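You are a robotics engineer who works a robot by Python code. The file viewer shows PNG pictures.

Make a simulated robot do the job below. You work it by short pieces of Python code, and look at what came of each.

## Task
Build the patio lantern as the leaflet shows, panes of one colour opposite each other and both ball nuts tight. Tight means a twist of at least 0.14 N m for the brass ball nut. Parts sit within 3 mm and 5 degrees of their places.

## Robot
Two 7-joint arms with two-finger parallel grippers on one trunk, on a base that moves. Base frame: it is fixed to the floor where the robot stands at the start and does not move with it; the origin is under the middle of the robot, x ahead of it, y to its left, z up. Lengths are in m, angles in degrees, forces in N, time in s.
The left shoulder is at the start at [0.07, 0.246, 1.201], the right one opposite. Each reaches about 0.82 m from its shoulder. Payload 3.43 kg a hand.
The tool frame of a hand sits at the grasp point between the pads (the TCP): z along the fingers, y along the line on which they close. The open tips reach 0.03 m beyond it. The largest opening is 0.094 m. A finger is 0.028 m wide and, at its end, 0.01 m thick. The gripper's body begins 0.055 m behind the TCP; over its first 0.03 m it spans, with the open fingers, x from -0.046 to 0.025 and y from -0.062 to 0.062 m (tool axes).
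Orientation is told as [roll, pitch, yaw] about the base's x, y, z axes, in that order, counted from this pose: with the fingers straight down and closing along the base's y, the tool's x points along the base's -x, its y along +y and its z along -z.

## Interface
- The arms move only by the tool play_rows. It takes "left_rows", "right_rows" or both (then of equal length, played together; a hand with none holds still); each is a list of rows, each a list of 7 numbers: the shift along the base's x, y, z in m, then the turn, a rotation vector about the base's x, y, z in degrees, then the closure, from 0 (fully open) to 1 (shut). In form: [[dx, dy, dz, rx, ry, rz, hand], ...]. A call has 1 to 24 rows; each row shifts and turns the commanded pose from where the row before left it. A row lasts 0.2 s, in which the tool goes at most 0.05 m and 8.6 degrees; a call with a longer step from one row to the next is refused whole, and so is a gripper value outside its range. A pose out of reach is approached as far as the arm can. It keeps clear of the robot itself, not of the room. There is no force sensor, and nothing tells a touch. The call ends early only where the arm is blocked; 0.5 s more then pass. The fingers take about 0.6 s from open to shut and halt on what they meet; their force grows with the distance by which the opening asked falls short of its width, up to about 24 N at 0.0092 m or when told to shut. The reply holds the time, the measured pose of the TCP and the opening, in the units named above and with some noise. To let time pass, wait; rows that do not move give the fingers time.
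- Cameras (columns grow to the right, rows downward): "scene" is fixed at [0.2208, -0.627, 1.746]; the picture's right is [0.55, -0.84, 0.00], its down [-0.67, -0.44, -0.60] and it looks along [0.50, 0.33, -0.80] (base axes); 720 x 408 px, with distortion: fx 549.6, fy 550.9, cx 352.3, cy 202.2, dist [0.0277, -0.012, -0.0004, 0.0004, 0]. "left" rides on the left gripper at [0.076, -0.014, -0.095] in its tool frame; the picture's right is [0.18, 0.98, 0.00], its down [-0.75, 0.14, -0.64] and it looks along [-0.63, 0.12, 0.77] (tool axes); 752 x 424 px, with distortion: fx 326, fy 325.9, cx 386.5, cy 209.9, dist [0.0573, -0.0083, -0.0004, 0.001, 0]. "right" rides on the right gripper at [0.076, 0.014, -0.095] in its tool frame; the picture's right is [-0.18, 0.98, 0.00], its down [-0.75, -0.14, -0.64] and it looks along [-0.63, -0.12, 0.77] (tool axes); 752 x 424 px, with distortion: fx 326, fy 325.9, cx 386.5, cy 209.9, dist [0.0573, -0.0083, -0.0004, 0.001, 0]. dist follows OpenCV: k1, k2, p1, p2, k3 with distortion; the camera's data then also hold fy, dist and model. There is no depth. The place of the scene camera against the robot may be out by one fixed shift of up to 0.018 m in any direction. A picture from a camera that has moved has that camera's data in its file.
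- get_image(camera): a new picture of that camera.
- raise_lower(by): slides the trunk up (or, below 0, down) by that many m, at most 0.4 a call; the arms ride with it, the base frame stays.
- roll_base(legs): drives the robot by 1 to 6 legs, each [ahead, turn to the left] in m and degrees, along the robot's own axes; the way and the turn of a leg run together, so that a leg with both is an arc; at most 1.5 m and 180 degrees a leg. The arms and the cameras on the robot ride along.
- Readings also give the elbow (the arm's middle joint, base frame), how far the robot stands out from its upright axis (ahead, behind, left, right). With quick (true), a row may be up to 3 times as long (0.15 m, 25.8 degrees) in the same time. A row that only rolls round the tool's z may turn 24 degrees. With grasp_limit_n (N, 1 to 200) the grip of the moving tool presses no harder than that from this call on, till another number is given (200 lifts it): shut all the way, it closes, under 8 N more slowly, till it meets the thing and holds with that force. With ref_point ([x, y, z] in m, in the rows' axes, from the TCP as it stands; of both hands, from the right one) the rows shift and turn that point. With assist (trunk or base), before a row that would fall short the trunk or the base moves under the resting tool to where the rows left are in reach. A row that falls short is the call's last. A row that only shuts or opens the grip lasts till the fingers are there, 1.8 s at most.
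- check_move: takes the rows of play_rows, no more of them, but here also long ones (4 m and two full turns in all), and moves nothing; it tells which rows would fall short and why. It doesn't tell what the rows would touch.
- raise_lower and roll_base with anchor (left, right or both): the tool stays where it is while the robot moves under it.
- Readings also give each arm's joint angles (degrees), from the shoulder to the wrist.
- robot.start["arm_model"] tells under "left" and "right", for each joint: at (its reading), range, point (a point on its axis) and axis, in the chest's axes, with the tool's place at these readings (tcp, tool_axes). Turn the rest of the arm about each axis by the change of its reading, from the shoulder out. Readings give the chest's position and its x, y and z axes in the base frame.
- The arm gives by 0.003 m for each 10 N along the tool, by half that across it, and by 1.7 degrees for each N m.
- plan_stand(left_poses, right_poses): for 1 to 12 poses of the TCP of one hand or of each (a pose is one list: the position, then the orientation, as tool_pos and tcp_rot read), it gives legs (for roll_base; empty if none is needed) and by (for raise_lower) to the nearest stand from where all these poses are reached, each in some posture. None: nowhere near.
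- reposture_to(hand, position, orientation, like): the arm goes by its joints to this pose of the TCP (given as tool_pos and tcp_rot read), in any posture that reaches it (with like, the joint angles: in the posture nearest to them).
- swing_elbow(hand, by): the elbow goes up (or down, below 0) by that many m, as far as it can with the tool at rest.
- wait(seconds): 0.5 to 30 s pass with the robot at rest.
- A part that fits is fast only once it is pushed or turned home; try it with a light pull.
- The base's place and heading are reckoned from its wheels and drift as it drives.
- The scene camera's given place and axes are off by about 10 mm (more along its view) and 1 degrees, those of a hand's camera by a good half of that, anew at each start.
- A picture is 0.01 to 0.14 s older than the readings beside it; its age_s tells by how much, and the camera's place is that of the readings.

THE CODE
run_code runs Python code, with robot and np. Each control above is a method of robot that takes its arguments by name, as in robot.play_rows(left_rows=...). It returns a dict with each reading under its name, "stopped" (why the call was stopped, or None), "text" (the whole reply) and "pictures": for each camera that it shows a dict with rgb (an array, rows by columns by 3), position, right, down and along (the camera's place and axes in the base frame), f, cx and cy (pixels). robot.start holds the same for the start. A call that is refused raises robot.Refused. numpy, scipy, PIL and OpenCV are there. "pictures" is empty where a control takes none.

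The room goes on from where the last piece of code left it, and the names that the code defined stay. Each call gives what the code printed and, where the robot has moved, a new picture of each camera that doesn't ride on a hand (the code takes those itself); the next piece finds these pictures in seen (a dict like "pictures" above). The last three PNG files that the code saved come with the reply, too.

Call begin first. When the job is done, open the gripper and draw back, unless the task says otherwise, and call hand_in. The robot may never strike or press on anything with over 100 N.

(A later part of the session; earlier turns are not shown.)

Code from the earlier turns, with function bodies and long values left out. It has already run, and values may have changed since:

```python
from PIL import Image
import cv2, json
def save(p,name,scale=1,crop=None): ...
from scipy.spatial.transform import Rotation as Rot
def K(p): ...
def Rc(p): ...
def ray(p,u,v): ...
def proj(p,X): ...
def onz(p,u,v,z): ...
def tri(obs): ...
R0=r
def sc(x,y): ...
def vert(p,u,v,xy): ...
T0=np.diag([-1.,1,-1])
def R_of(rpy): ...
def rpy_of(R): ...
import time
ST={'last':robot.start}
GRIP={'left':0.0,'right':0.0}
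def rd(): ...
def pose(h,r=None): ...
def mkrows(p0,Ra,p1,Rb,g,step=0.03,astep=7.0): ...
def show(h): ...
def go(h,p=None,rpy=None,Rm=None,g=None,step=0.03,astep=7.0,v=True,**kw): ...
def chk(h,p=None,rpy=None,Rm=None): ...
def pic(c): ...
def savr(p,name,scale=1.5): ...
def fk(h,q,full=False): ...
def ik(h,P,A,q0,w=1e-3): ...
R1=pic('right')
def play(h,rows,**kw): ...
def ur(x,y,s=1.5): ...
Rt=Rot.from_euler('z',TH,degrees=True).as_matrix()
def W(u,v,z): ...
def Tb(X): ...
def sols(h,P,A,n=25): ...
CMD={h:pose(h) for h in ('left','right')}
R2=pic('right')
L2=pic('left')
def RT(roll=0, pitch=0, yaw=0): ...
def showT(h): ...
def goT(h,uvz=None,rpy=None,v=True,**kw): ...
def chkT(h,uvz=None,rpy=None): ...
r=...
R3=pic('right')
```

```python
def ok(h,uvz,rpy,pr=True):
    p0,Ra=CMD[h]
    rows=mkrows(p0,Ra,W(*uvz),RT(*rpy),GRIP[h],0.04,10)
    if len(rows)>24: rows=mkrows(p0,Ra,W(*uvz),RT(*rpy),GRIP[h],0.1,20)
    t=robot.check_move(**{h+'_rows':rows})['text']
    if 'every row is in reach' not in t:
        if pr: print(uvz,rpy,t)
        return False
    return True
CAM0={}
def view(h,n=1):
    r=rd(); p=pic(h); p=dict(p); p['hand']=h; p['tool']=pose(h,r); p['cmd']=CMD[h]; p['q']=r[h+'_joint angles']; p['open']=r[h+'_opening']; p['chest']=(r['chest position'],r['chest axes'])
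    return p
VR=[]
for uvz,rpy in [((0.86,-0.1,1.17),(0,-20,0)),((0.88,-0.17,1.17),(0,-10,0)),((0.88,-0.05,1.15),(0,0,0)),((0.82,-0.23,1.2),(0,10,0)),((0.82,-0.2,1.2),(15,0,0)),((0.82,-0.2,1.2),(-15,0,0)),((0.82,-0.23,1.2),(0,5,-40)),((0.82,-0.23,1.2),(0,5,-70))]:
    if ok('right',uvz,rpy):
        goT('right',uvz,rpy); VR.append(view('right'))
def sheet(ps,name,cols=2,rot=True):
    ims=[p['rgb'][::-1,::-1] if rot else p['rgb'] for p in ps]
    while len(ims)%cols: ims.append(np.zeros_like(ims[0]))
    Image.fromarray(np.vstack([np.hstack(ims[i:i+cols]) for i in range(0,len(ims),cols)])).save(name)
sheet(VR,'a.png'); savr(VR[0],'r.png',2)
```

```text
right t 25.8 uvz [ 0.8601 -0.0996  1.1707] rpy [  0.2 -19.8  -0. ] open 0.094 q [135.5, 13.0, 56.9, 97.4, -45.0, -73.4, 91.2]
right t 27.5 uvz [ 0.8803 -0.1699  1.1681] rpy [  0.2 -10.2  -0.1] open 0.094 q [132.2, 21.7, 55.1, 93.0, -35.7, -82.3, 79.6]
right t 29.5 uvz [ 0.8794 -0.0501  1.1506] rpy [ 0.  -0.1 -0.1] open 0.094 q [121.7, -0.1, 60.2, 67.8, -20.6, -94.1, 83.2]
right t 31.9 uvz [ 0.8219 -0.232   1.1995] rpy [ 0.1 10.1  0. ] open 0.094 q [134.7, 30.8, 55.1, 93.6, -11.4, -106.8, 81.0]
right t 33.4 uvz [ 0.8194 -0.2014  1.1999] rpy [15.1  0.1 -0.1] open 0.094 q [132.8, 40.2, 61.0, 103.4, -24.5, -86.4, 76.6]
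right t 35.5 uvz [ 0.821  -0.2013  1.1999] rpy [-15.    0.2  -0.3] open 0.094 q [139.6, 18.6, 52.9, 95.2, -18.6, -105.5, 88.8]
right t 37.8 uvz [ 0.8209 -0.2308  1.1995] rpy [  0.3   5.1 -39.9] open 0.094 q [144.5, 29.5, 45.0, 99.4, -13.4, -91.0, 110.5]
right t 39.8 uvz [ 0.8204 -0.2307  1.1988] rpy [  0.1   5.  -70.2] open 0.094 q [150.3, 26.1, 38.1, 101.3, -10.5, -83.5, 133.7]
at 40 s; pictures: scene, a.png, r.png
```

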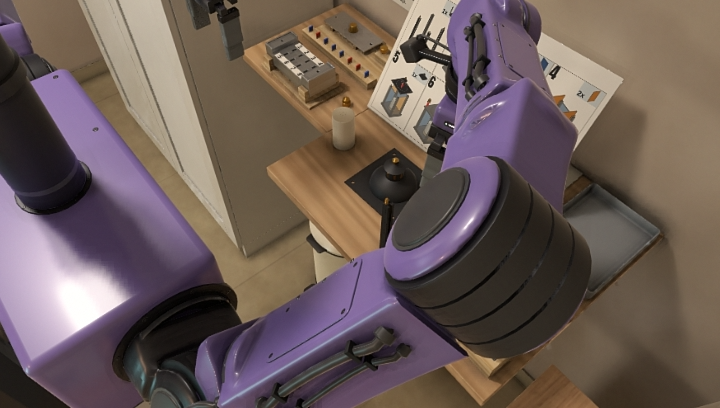

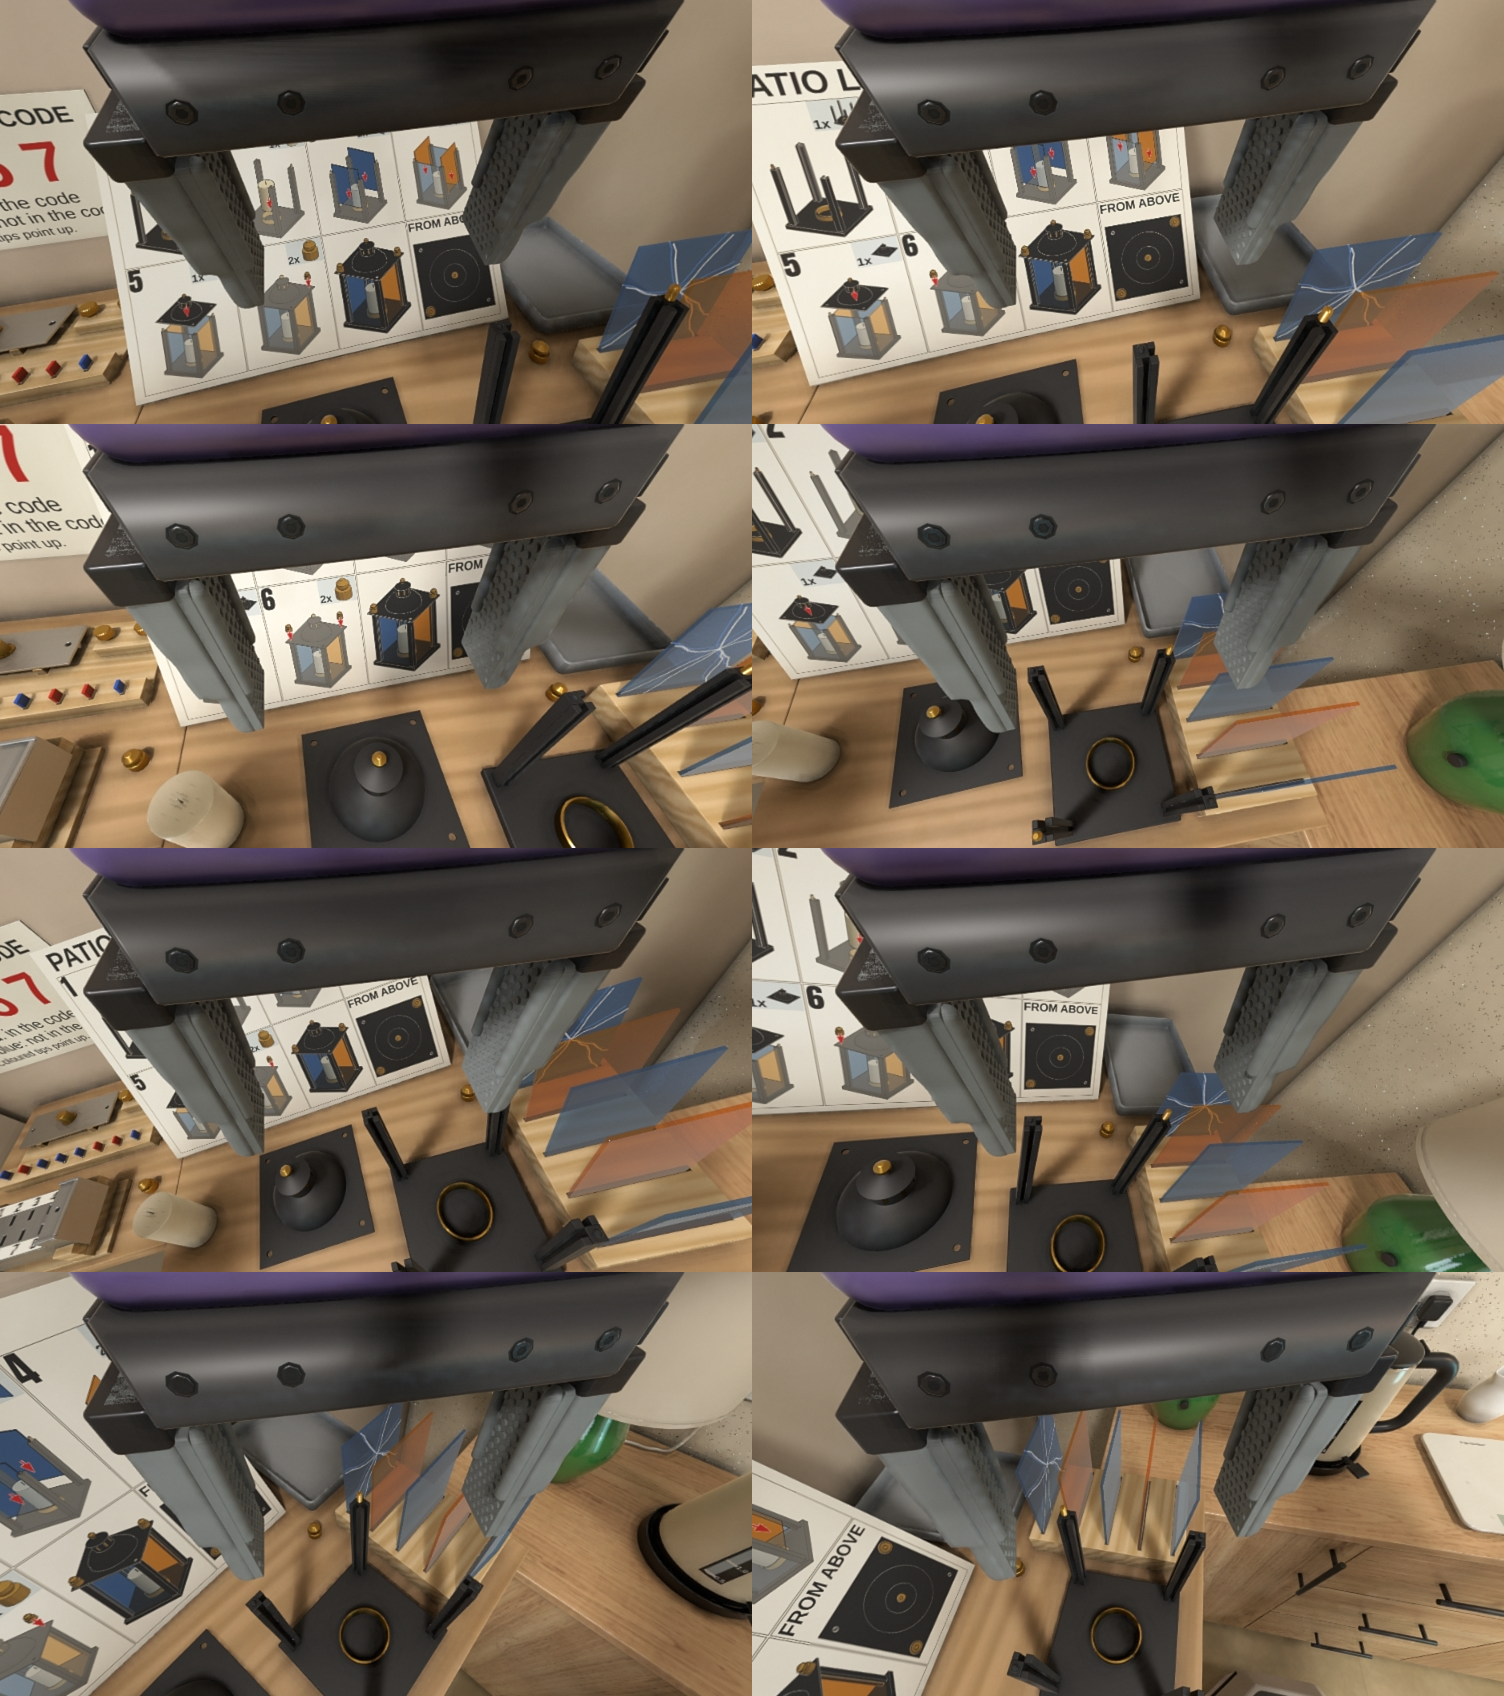

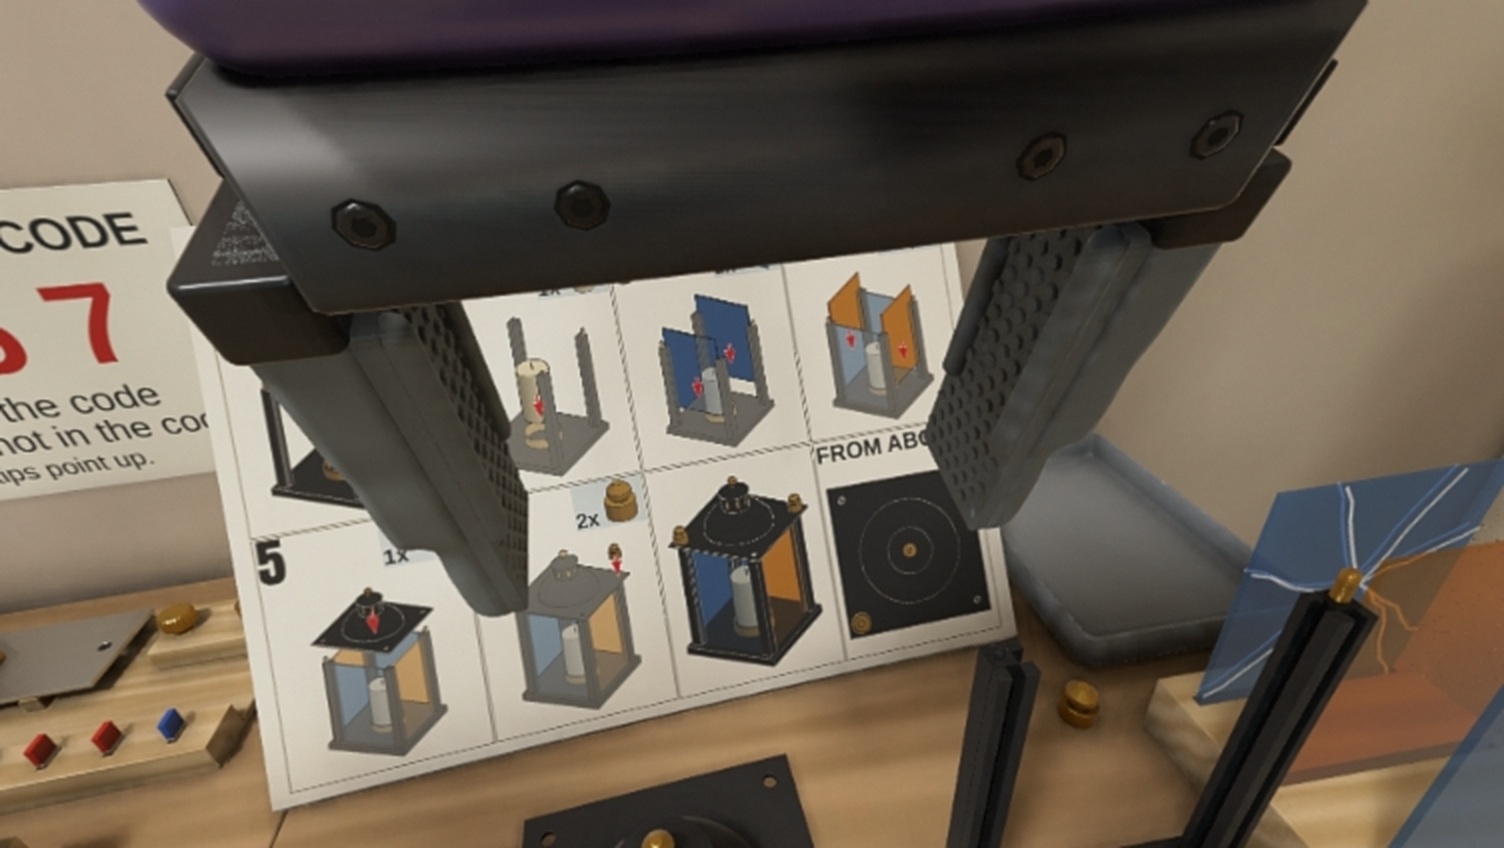

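```python
n0=len(VR)
for uvz,rpy in [((0.9,-0.1,1.17),(0,0,-70)),((0.9,-0.12,1.17),(0,0,-35)),((0.88,-0.17,1.17),(0,0,35)),((0.82,-0.23,1.2),(0,5,45)),((0.9,-0.2,1.17),(0,0,70)),((0.82,-0.25,1.18),(0,10,90)),((0.88,-0.1,1.15),(0,0,90)),((0.84,-0.22,1.18),(0,5,130)),((0.8,-0.22,1.18),(0,5,175))]:
    if ok('right',uvz,rpy):
        goT('right',uvz,rpy); VR.append(view('right'))
sheet(VR[n0:],'a.png')
```

```text
right t 42.2 uvz [ 0.899  -0.1008  1.1705] rpy [  0.   -0.1 -70.2] open 0.094 q [132.0, -1.4, 43.4, 68.3, -4.9, -89.1, 138.2]
right t 44.2 uvz [ 0.8997 -0.1201  1.1698] rpy [  0.1   0.  -34.9] open 0.094 q [129.0, 5.6, 50.0, 71.7, -13.7, -91.2, 107.2]
right t 47.1 uvz [ 0.8797 -0.1694  1.1692] rpy [-0.  -0.2 34.9] open 0.094 q [121.7, 22.4, 65.6, 83.9, -29.0, -100.0, 49.0]
right t 48.6 uvz [ 0.8208 -0.2308  1.2004] rpy [ 0.2  5.  45. ] open 0.094 q [129.3, 34.4, 64.9, 97.8, -22.1, -110.3, 45.3]
right t 50.5 uvz [ 0.8987 -0.1991  1.1693] rpy [ 0.2  0.  69.9] open 0.094 q [115.4, 26.4, 72.8, 80.6, -32.3, -108.0, 14.9]
right t 52.3 uvz [ 0.82   -0.2513  1.1783] rpy [ 0.1  9.9 89.9] open 0.094 q [121.1, 38.4, 72.6, 102.7, -31.0, -118.4, 9.8]
right t 54.6 uvz [ 0.8809 -0.0988  1.1499] rpy [ 0.2  0.1 89.7] open 0.094 q [109.8, 13.3, 78.1, 75.7, -35.4, -107.0, 4.0]
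right t 56.8 uvz [ 0.8406 -0.2214  1.1771] rpy [ -0.2   4.8 130. ] open 0.094 q [109.2, 37.7, 86.4, 99.7, -37.3, -119.9, -27.5]
right t 59.2 uvz [ 0.8017 -0.2203  1.1794] rpy [  0.3   4.9 174.9] open 0.094 q [101.4, 43.4, 97.5, 110.7, -38.0, -124.6, -63.3]
at 60 s; pictures: scene
```

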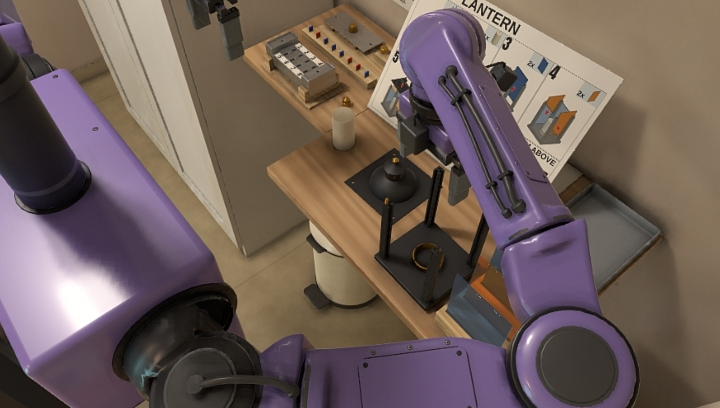

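View /workdir/runs/start0/a.png

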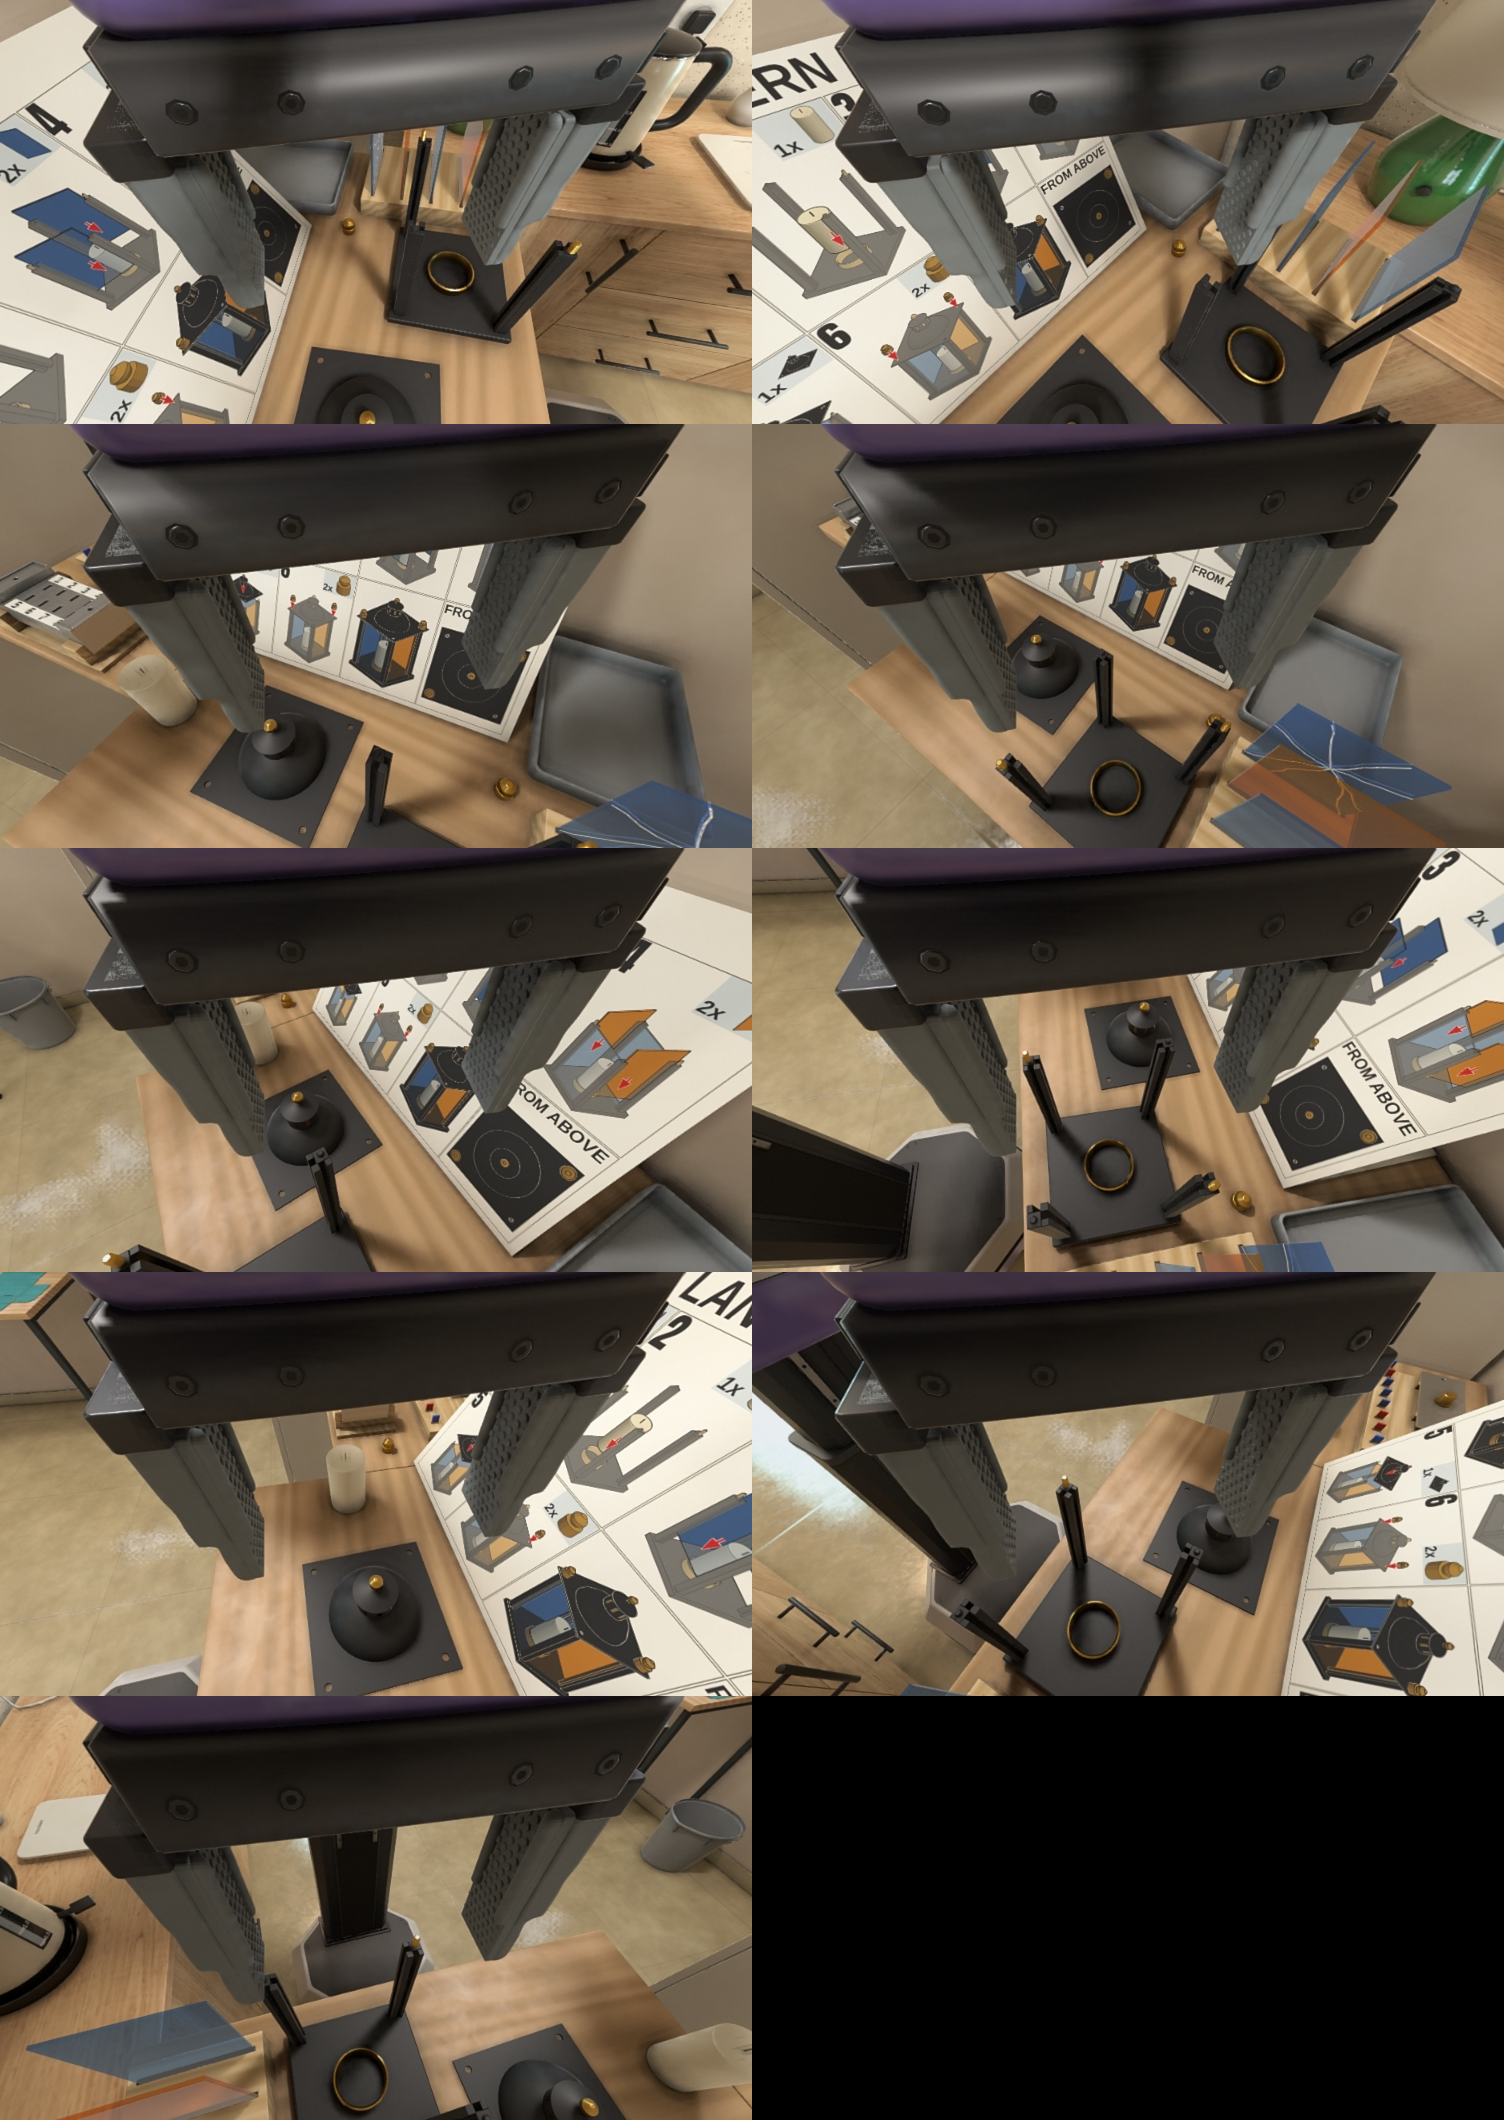

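```python
goT('right',(0.75,-0.3,1.2),(0,0,90))
goT('right',(0.72,-0.38,1.2),(0,0,0))
VL=[]
for uvz,rpy in [((0.86,0.12,1.15),(0,-15,0)),((0.88,0.0,1.17),(0,-15,0)),((0.88,-0.05,1.15),(0,0,0)),((0.84,-0.12,1.18),(0,5,0)),((0.84,-0.05,1.18),(15,0,0)),((0.84,-0.05,1.18),(-15,0,0)),((0.86,-0.05,1.17),(0,0,-40)),((0.88,0.0,1.15),(0,0,-80)),((0.82,-0.14,1.18),(0,0,-90)),((0.84,-0.05,1.16),(0,0,-130)),((0.88,-0.05,1.16),(0,0,35)),((0.9,0.05,1.14),(0,0,70))]:
    if ok('left',uvz,rpy):
        goT('left',uvz,rpy); VL.append(view('left'))
sheet(VL[:6],'a.png'); sheet(VL[6:],'b.png')
```

```text
right t 62.7 uvz [ 0.7515 -0.3013  1.1992] rpy [ 0.1 -0.3 90. ] open 0.094 q [123.2, 60.2, 78.5, 119.9, -26.3, -119.5, 10.0]
right t 65.9 uvz [ 0.7208 -0.3807  1.1981] rpy [0.1 0.1 0. ] open 0.094 q [144.0, 75.2, 59.0, 125.7, -23.4, -124.8, 92.3]
left t 68.0 uvz [0.8606 0.1185 1.1489] rpy [  0.1 -14.9  -0.1] open 0.094 q [138.6, 45.7, 47.3, 110.6, -50.7, -79.3, 75.5]
left t 70.9 uvz [ 0.8826 -0.0025  1.169 ] rpy [  0.  -14.9  -0.1] open 0.094 q [133.8, 24.0, 54.5, 97.2, -42.4, -78.5, 81.9]
left t 72.7 uvz [ 0.882  -0.0521  1.148 ] rpy [ 0.1 -0.1  0. ] open 0.094 q [124.9, 12.6, 57.2, 79.9, -24.2, -91.2, 79.7]
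left t 74.5 uvz [ 0.8442 -0.1209  1.1783] rpy [ 0.   4.7 -0. ] open 0.094 q [126.8, 3.0, 60.7, 73.9, -12.5, -98.4, 86.5]
left t 76.2 uvz [ 0.8432 -0.051   1.1805] rpy [15.1  0.   0.2] open 0.094 q [132.7, 5.3, 55.1, 81.6, -16.5, -105.6, 90.7]
left t 78.2 uvz [ 0.8428 -0.053   1.1805] rpy [-14.9  -0.2   0.1] open 0.094 q [127.6, 26.5, 62.7, 94.4, -25.7, -80.6, 78.0]
left t 80.7 uvz [ 0.8624 -0.0523  1.169 ] rpy [  0.    0.2 -40. ] open 0.094 q [121.7, 17.7, 67.4, 84.0, -27.9, -99.7, 49.1]
left t 82.8 uvz [ 0.8831 -0.0018  1.1503] rpy [ -0.2  -0.1 -79.9] open 0.094 q [112.4, 26.5, 75.4, 85.3, -35.9, -106.3, 9.7]
left t 85.1 uvz [ 0.8229 -0.1415  1.1806] rpy [  0.2   0.1 -89.9] open 0.094 q [114.7, 7.1, 80.4, 79.8, -30.6, -107.6, 14.8]
left t 87.4 uvz [ 0.8415 -0.0524  1.1599] rpy [   0.2   -0.2 -129.9] open 0.094 q [106.1, 23.5, 87.2, 90.3, -37.5, -114.1, -25.3]
left t 93.3 uvz [ 0.8837 -0.0513  1.1607] rpy [ 0.1  0.2 35. ] open 0.094 q [130.0, 9.5, 51.1, 78.8, -17.1, -88.9, 109.9]
left t 95.3 uvz [0.9021 0.0487 1.1404] rpy [ 0.1  0.  70.1] open 0.094 q [135.0, 17.4, 38.0, 84.3, -16.7, -81.7, 130.3]
at 96 s; pictures: scene, a.png, b.png
```

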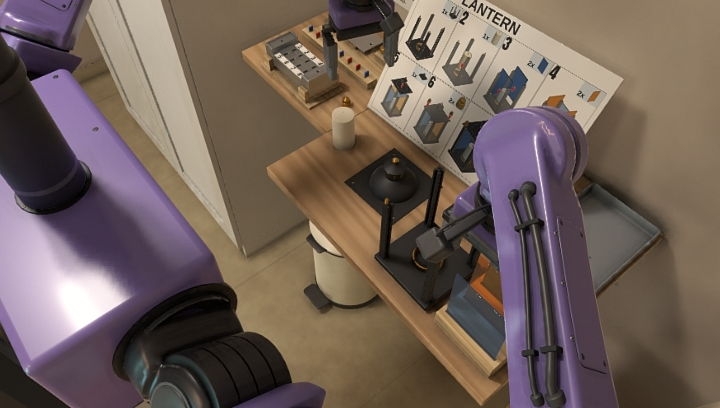

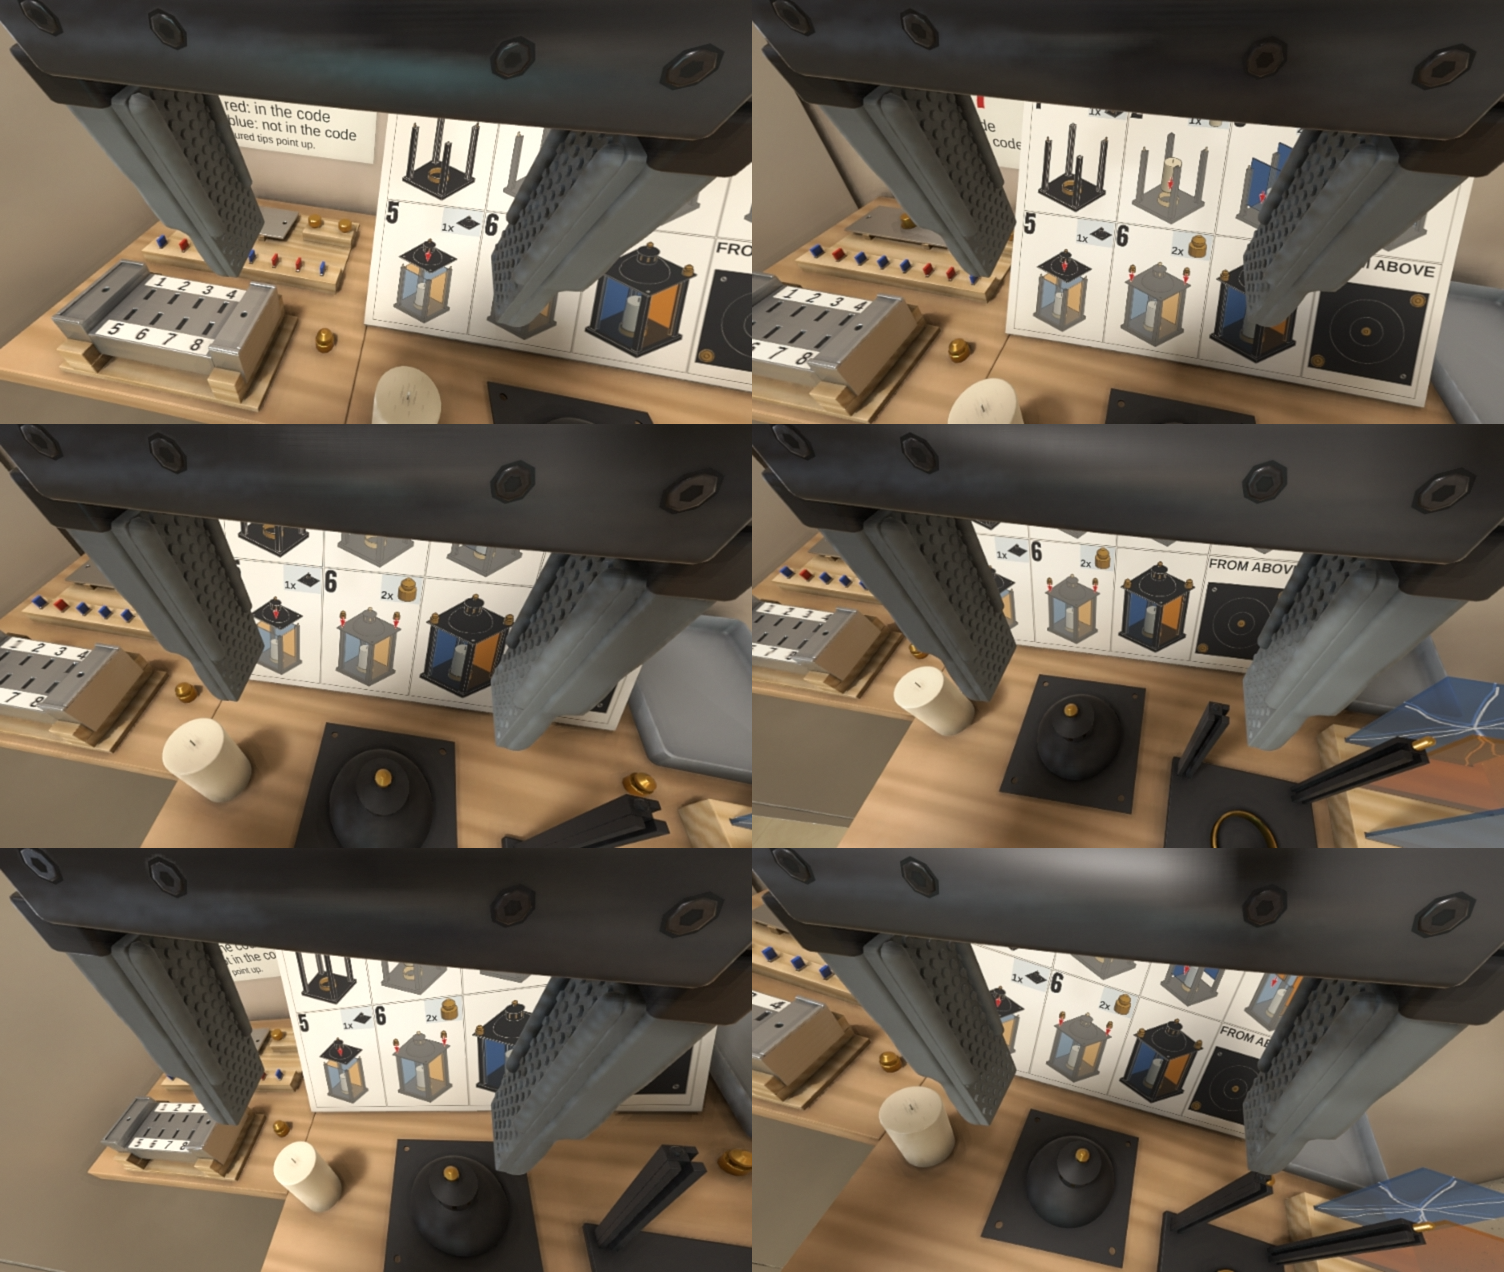

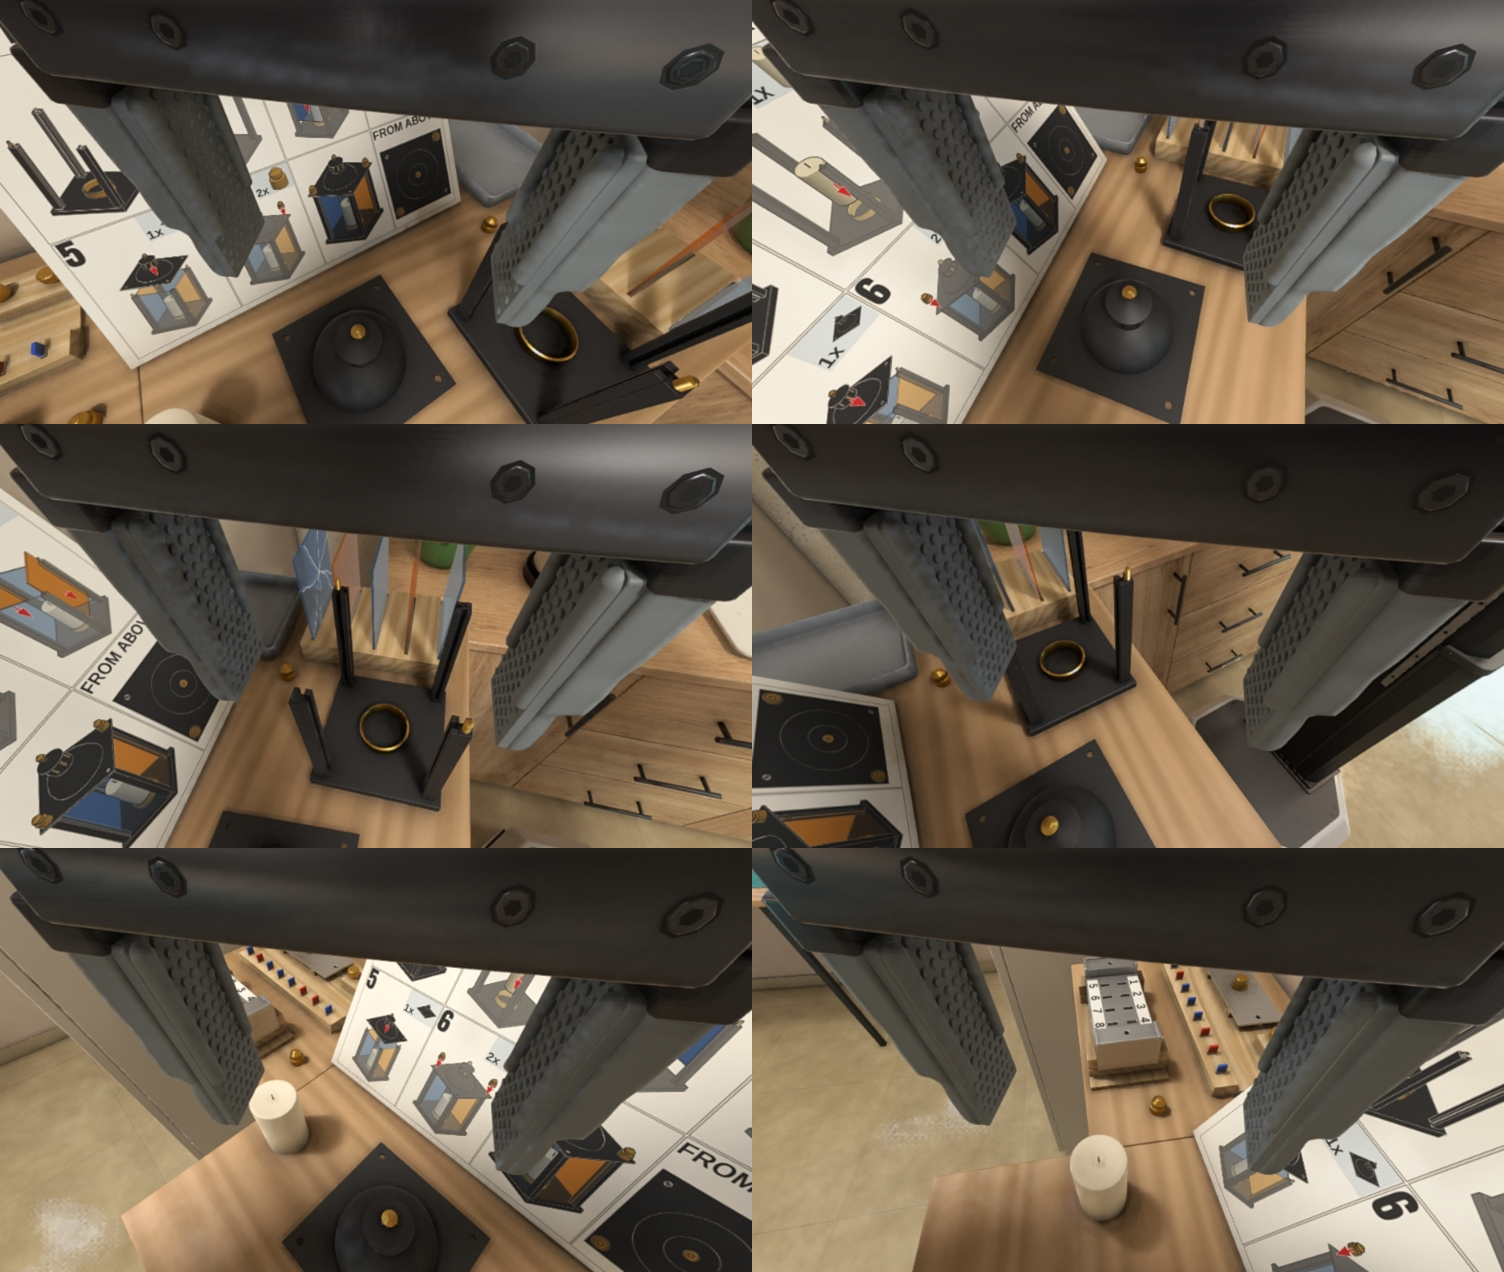

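```python
goT('left',(0.85,0.08,1.16),(0,0,0))
def mk_mask(polys):
    m=np.ones((424,752),np.uint8)*255
    for pl in polys: cv2.fillPoly(m,[np.array(pl,np.int32)],0)
    m=cv2.erode(m,np.ones((9,9),np.uint8)); return np.ascontiguousarray(m[::-1,::-1])
MASK={'right':mk_mask([[(65,0),(690,0),(650,110),(618,122),(570,185),(545,222),(510,262),(484,268),(460,218),(488,120),(232,153),(258,215),(267,305),(238,311),(205,278),(125,184),(108,182),(82,142),(82,45)]]),
      'left':mk_mask([[(0,0),(752,0),(752,170),(712,178),(640,238),(555,298),(525,327),(497,328),(488,255),(540,130),(215,98),(266,222),(238,278),(160,225),(70,105),(45,100),(5,50)]])}
# nominal camera in tool frame
NOM={}
for h,V in (('right',VR),('left',VL)):
    ts=[v['tool'][1].T@(v['position']-v['tool'][0]) for v in V]; Rs=Rot.from_matrix([v['tool'][1].T@Rc(v) for v in V])
    NOM[h]=(np.mean(ts,0),Rs.mean().as_matrix()); print(h,NOM[h][0],np.std(ts,0),(Rs*Rs.mean().inv()).as_rotvec(degrees=True).std(0))
ALL=VR+VL
sift=cv2.SIFT_create(contrastThreshold=0.02)
def feats(v):
    g=cv2.cvtColor(v['rgb'],cv2.COLOR_RGB2GRAY); g=cv2.resize(g,None,fx=2,fy=2,interpolation=cv2.INTER_CUBIC)
    k,d=sift.detectAndCompute(g,cv2.resize(MASK[v['hand']],None,fx=2,fy=2,interpolation=cv2.INTER_NEAREST))
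    return (np.array([x.pt for x in k])+.5)/2-.5,d
F0,F1=feats(VR[0]),feats(VR[1])
ms=[m for m,n in cv2.BFMatcher().knnMatch(F0[1],F1[1],k=2) if m.distance<0.7*n.distance]
P=[]
for m in ms:
    X,e=tri([(VR[0],*F0[0][m.queryIdx]),(VR[1],*F1[0][m.trainIdx])])
    if e.max()<0.004: P.append(Tb(X))
P=np.array(P); P=P[(P[:,0]>0.95)&(P[:,1]<0.13)&(P[:,1]>-0.29)&(P[:,2]>0.93)]
print(len(P)); A=np.c_[np.ones(len(P)),P[:,1],P[:,2]-0.91]
for i in range(3):
    c=np.linalg.lstsq(A,P[:,0],rcond=None)[0]; e=A@c-P[:,0]; k=abs(e)<2.5*e.std(); A=A[k];P=P[k]
print(c,e.std(),len(P),P.min(0),P.max(0))
```

```text
left t 98.3 uvz [0.8518 0.0777 1.1585] rpy [ 0.  -0.5 -0.2] open 0.094 q [134.1, 35.3, 51.5, 99.0, -29.3, -92.0, 75.3]
right [ 0.0758  0.0148 -0.0949] [0.0009 0.001  0.0008] [0.1135 0.0685 0.094 ]
left [ 0.0767 -0.0138 -0.0945] [0.0009 0.0011 0.0005] [0.0741 0.0586 0.0883]
198
[ 0.9958 -0.0411  0.5685] 0.0017859264738161813 185 [ 1.013  -0.2619  0.9315] [1.1025 0.1176 1.082 ]
at 98 s; pictures: scene
```

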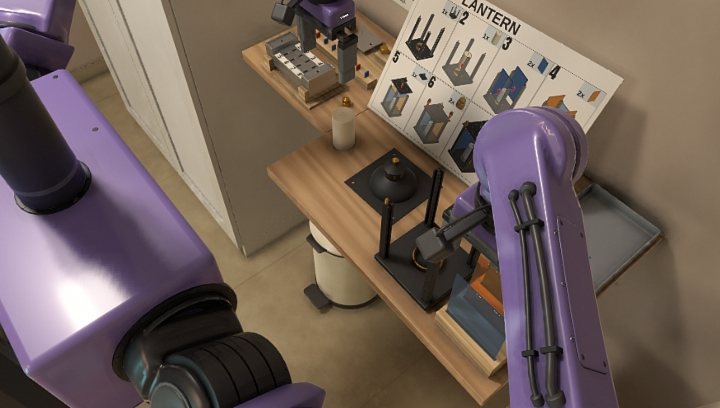

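```python
from scipy.sparse import lil_matrix
def plane_from(c):
    O=W(c[0]+c[1]*0.15,0.15,0.91); ex=W(-c[1],-1,0); ex/=np.linalg.norm(ex); n=W(1,-c[1],-c[2]); n/=np.linalg.norm(n); ey=np.cross(ex,n); ey*=np.sign(ey[2]); return O,ex,ey
PL=plane_from(c)
RES=0.0006; GW,GH=int(0.47/RES),int(0.33/RES)
def fastproj(v,X):
    c_=(X-v['position'])@Rc(v); z=np.maximum(c_[...,2],1e-3); x=c_[...,0]/z; y=c_[...,1]/z; k1,k2,p1,p2,k3=v['dist']; r2=x*x+y*y
    bad=(c_[...,2]<0.01)|(r2>2.5); s=1+k1*r2+k2*r2*r2
    xd=x*s+2*p1*x*y+p2*(r2+2*x*x); yd=y*s+p1*(r2+2*y*y)+2*p2*x*y
    uv=np.stack([v['f']*xd+v['cx'],v['fy']*yd+v['cy']],-1); uv[bad]=-1000; return uv
def gridX(i,j): return PL[0]+np.asarray(i)[...,None]*RES*PL[1]+(GH-np.asarray(j))[...,None]*RES*PL[2]
def rect(v):
    I,J=np.meshgrid(np.arange(GW),np.arange(GH)); uv=fastproj(v,gridX(I,J)).astype(np.float32)
    g=cv2.cvtColor(v['rgb'],cv2.COLOR_RGB2GRAY)
    return cv2.remap(g,uv[...,0],uv[...,1],cv2.INTER_CUBIC),cv2.remap(MASK[v['hand']],uv[...,0],uv[...,1],cv2.INTER_NEAREST)
RF=[]
for v in ALL:
    g,m=rect(v); k,d=sift.detectAndCompute(g,cv2.erode(m,np.ones((11,11),np.uint8)))
    pts=np.array([x.pt for x in k]).reshape(-1,2); RF.append((pts,d,fastproj(v,gridX(pts[:,0],pts[:,1]))))
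par={}
def find(a):
    while par.setdefault(a,a)!=a: par[a]=par[par[a]]; a=par[a]
    return a
bf=cv2.BFMatcher()
for i in range(len(ALL)):
    for j in range(i):
        if len(RF[i][0])<10 or len(RF[j][0])<10: continue
        ms=[m for m,n in bf.knnMatch(RF[i][1],RF[j][1],k=2) if m.distance<0.7*n.distance and np.linalg.norm(RF[i][0][m.queryIdx]-RF[j][0][m.trainIdx])<70]
        if len(ms)<10: continue
        a=np.array([RF[i][0][m.queryIdx] for m in ms]); b=np.array([RF[j][0][m.trainIdx] for m in ms])
        H,inl=cv2.findHomography(a,b,cv2.RANSAC,1.2)
        if H is None or inl.sum()<9: continue
        for m,o in zip(ms,inl[:,0]):
            if o: par[find((i,m.queryIdx))]=find((j,m.trainIdx))
tr={}
for a in list(par): tr.setdefault(find(a),[]).append(a)
TR=[t for t in tr.values() if len(t)>=4 and len(set(a[0] for a in t))==len(t)]
print(len(TR),sum(map(len,TR)),np.bincount([a[0] for t in TR for a in t],minlength=len(ALL)))
```

```text
670 5200 [308 302 187 118 194 170 145 114  90 256 213 128 208 110 141 252   0 218 280 205 243 180 245 264 167 164  20 232  46]
at 98 s; pictures: none, as the robot has not moved
```

```python
def tool_est(v):
    h=v['hand']; t,Rn=NOM[h]; Rb=Rc(v)@Rn.T; U,_,Vt=np.linalg.svd(Rb); Rb=U@Vt; pb=v['position']-Rb@t
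    return (pb+v['tool'][0])/2, Rot.from_matrix([Rb,v['tool'][1]]).mean().as_matrix()
for v in ALL: v['te']=tool_est(v)
def camof(v,he,dp=np.zeros(6)):
    t,Rn=NOM[v['hand']]; p,Rm=v['te']; p=p+dp[:3]; Rm=Rot.from_rotvec(dp[3:]).as_matrix()@Rm
    Rcam=Rm@Rot.from_rotvec(he[3:]).as_matrix()@Rn
    o=dict(v); o['position']=p+Rm@(t+he[:3]); o['right'],o['down'],o['along']=Rcam.T; return o
def BA(views,obs,X0,he0,sp=0.0006,sr=np.radians(0.1),spx=0.5,nfev=25):
    nv=len(views); npt=len(X0); byv=[np.where(obs[:,0]==i)[0] for i in range(nv)]; pid=obs[:,1].astype(int)
    def f(x):
        he={'right':x[:6],'left':x[6:12]}; D=x[12:12+6*nv].reshape(-1,6); X=x[12+6*nv:].reshape(-1,3); r=np.zeros((len(obs),2))
        for i,v in enumerate(views):
            if len(byv[i]): r[byv[i]]=fastproj(camof(v,he[v['hand']],D[i]),X[pid[byv[i]]])-obs[byv[i],2:4]
        return np.r_[(r/spx).ravel(),(D/np.array([sp]*3+[sr]*3)).ravel()]
    x=np.r_[he0['right'],he0['left'],np.zeros(6*nv),X0.ravel()]
    import scipy.sparse as sp_, scipy.sparse.linalg as sl
    vid=obs[:,0].astype(int); hid=np.array([0 if views[i]['hand']=='right' else 6 for i in vid]); no=2*len(obs)
    for it in range(nfev):
        r=f(x); rows=[];cols=[];vals=[]; eps=1e-6
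        for k in range(6):
            d=np.zeros_like(x); d[k]=d[6+k]=eps; g=(f(x+d)-r)[:no]/eps; rows.append(np.arange(no)); cols.append(np.repeat(hid+k,2)); vals.append(g)
            d=np.zeros_like(x); d[12+k:12+6*nv:6]=eps; g=(f(x+d)-r)/eps; rows.append(np.arange(no)); cols.append(np.repeat(12+6*vid+k,2)); vals.append(g[:no])
            rows.append(no+np.arange(nv)*6+k); cols.append(12+np.arange(nv)*6+k); vals.append(g[no+k::6])
        for k in range(3):
            d=np.zeros_like(x); d[12+6*nv+k::3]=eps; g=(f(x+d)-r)[:no]/eps; rows.append(np.arange(no)); cols.append(np.repeat(12+6*nv+3*pid+k,2)); vals.append(g)
        J=sp_.csr_matrix((np.concatenate(vals),(np.concatenate(rows),np.concatenate(cols))),shape=(len(r),len(x)))
        w=np.ones(len(r)); 
        if it>1: e=np.linalg.norm(r[:no].reshape(-1,2),axis=1); w[:no]=np.repeat(1/(1+(e/2)**2),2)
        Hh=(J.T@sp_.diags(w)@J+sp_.eye(len(x))*1e-3).tocsc(); dx=-sl.spsolve(Hh,J.T@(w*r)); x=x+dx
        if it>4 and abs(dx[:12]).max()<2e-6: break
    r=f(x); lu=sl.splu(Hh); sd=np.sqrt([lu.solve(np.eye(len(x),1,-k)[:,0])[k] for k in range(12)])
    return {'right':x[:6],'left':x[6:12]},x[12:12+6*nv].reshape(-1,6),x[12+6*nv:].reshape(-1,3),r[:no].reshape(-1,2)*spx,sd
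obs=np.array([[a[0],k,*RF[a[0]][2][a[1]]] for k,t in enumerate(TR) for a in t])
X0=np.array([gridX(*np.mean([RF[a[0]][0][a[1]] for a in t],0)) for t in TR])
t0=time.time(); HE,D,X,res,sd=BA(ALL,obs,X0,{'right':np.zeros(6),'left':np.zeros(6)})
print(time.time()-t0,'median px',np.median(np.linalg.norm(res,axis=1)))
for h in HE: print(h,HE[h][:3]*1000,np.degrees(HE[h][3:]))
print('sd',sd[:3]*1000,np.degrees(sd[3:6]),sd[6:9]*1000,np.degrees(sd[9:]))
print(np.c_[D[:,:3]*1000,np.degrees(D[:,3:])].round(2))
```

```text
3.429778575897217 median px 0.15795637162846476
right [ 1.4242  4.7797 -2.2022] [0.1533 0.1178 0.5016]
left [-11.51     2.5759  10.9404] [-0.2521  0.4658  0.1303]
sd [0.297  0.2943 0.9278] [0.0403 0.0402 0.0824] [0.3159 0.3132 0.9356] [0.0451 0.0489 0.0847]
[[-0.14  0.18 -0.36 -0.02  0.04 -0.06]
 [-0.22 -0.14 -0.46 -0.02  0.04  0.01]
 [-0.4   0.18 -0.24 -0.01  0.03 -0.01]
 [ 0.2  -0.    0.14  0.04 -0.01 -0.04]
 [ 0.27  0.1  -0.04  0.05 -0.02 -0.07]
 [ 0.36 -0.22  0.05 -0.08  0.    0.04]
 [ 0.3   0.12 -0.55 -0.01  0.01  0.04]
 [-0.28  0.05 -0.07  0.03  0.02 -0.04]
 [ 0.01  0.51 -0.49  0.05 -0.04  0.08]
 [ 0.33 -0.2   0.13  0.01 -0.04  0.01]
 [ 0.44 -0.21  0.4   0.01 -0.06 -0.09]
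 [ 0.34  0.07  0.33 -0.01 -0.07  0.03]
 [ 0.18 -0.55  0.41 -0.04 -0.   -0.03]
 [-0.15  0.15  0.01  0.06  0.03  0.  ]
 [-0.07  0.03  0.3  -0.02  0.    0.04]
 [-0.26 -0.24  0.35 -0.04  0.06  0.06]
 [ 0.    0.    0.    0.    0.    0.  ]
 [ 0.27 -0.29  0.13 -0.03 -0.    0.09]
 [ 0.39 -0.34 -0.06  0.03 -0.06  0.03]
 [-0.45 -0.19  0.6  -0.06 -0.01 -0.02]
 [-0.45  0.07  0.2  -0.06  0.06  0.02]
 [-0.05  0.1  -0.11  0.    0.05  0.01]
 [ 0.23  0.5  -0.44  0.05  0.02  0.04]
 [ 0.15 -0.1  -0.24  0.02  0.02  0.01]
 [ 0.05 -0.08 -0.15 -0.03 -0.03 -0.07]
 [-0.58  0.11 -0.41  0.06  0.02 -0.09]
 [ 0.11 -0.05  0.11 -0.04 -0.02  0.01]
 [-0.55 -0.01  0.22  0.04 -0.03 -0.03]
 [-0.03  0.43  0.26  0.03 -0.03  0.04]]
at 98 s; pictures: none, as the robot has not moved
```

```python
CV=[camof(v,HE[v['hand']],D[i]) for i,v in enumerate(ALL)]
def sh(i,x,y): # pixel from rotated sheet tile
    return (CV[i],751-x,423-y)
def triT(o):
    X,e=tri(o); return Tb(X),(e*1000).round(1)
print('roof ball',triT([sh(2,379,758-424),sh(3,933-752,712-424),sh(4,286,1170-848),sh(5,882-752,1166-848),sh(14-0,376,1582-1272),sh(19,383,777-424),sh(24,1129-752,292)]))
print('stud FL',triT([sh(3,1037-752,836-424),sh(8,575,247),sh(13,1027-752,1056-848),sh(15,1064-752,1478-1272),sh(16,416,1940-1696),sh(25,467,724-424)]))
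print('stud BR',triT([sh(0,675,291),sh(1,1326-752,315),sh(3,1168-752,652-424),sh(6,360,1498-1272),sh(7,1066-752,1511-1272),sh(25,338,583-424)]))
print('ring',triT([sh(3,1110-752,763-424),sh(4,466,1211-848),sh(6,365,1635-1272),sh(7,1116-752,1635-1272),sh(13,1109-752,1165-848),sh(25,384,727-424)]))
print('nut2',triT([sh(0,540,351),sh(1,1222-752,335),sh(6,314,1529-1272),sh(10,507,788-424),sh(13,1241-752,1199-848),sh(25,287,672-424)]))
print('nut1',triT([sh(17,325,340),sh(18,959-752,350),sh(19,186,691-424),sh(28,1158-752,1105-848),sh(2,136,759-424)]))
print('wick',triT([sh(17,408,399),sh(19,193,744-424),sh(28,1099-752,1161-848),sh(2,181,802-424),sh(27,273,1099-848)]))
def ortho(v,cu,cv_,z,half=0.08,res=0.00025,ang=0):
    n=int(2*half/res); I,J=np.meshgrid(np.arange(n),np.arange(n)); a=half-(J+.5)*res; b=half-(I+.5)*res
    ca,sa=np.cos(np.radians(ang)),np.sin(np.radians(ang))
    X=np.stack([cu+ca*a-sa*b,cv_+sa*a+ca*b,np.full(a.shape,z)],-1)@Rt.T; uv=fastproj(v,X).astype(np.float32)
    return cv2.remap(v['rgb'],uv[...,0],uv[...,1],cv2.INTER_CUBIC),cv2.remap(MASK[v['hand']],uv[...,0],uv[...,1],cv2.INTER_NEAREST)
def gam(im,g=0.55): return (255*(im/255.)**g).astype(np.uint8)
def ticks(im,half,res,step=0.01,full=False):
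    im=im.copy(); n=im.shape[0]
    for k in range(-int(half/step),int(half/step)+1):
        x=int(round((half-k*step)/res-.5)); L=n if full else (14 if k%5==0 else 7); col=(0,255,0) if k==0 else (0,200,255)
        if full:
            for y in range(0,n,6): 
                if 0<=x<n: im[y,x]=col; im[x,y]=col
        else:
            for a,b in (((x,0),(x,L)),((x,n-L),(x,n)),((0,x),(L,x)),((n-L,x),(n,x))): cv2.line(im,a,b,col,1)
    return im
def tile(ims,name,cols=3):
    ims=list(ims)
    while len(ims)%cols: ims.append(np.zeros_like(ims[0]))
    Image.fromarray(np.vstack([np.hstack(ims[i:i+cols]) for i in range(0,len(ims),cols)])).save(name)
```

```text
roof ball (array([ 0.8952, -0.0614,  0.9733]), array([0.4, 0.6, 0.5, 0.5, 0.4, 0.4, 0.2]))
stud FL (array([ 0.7658, -0.1725,  1.0748]), array([0.3, 0.9, 1.2, 1.6, 0.2, 0.8]))
stud BR (array([ 0.8722, -0.2841,  1.0763]), array([0.7, 0.3, 1.2, 0.5, 0.5, 1.2]))
ring (array([ 0.82  , -0.2306,  0.9214]), array([0.6, 1.4, 0.6, 0.9, 0.9, 0.4]))
nut2 (array([ 0.9542, -0.289 ,  0.9107]), array([0.5, 0.5, 0.5, 1.6, 0.9, 1.2]))
nut1 (array([0.967 , 0.17  , 0.9089]), array([0.5, 0.5, 0.9, 0.6, 0.2]))
wick (array([0.8921, 0.088 , 0.9794]), array([0.5, 0.8, 0.5, 0.4, 0.5]))
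at 98 s; pictures: none, as the robot has not moved
```

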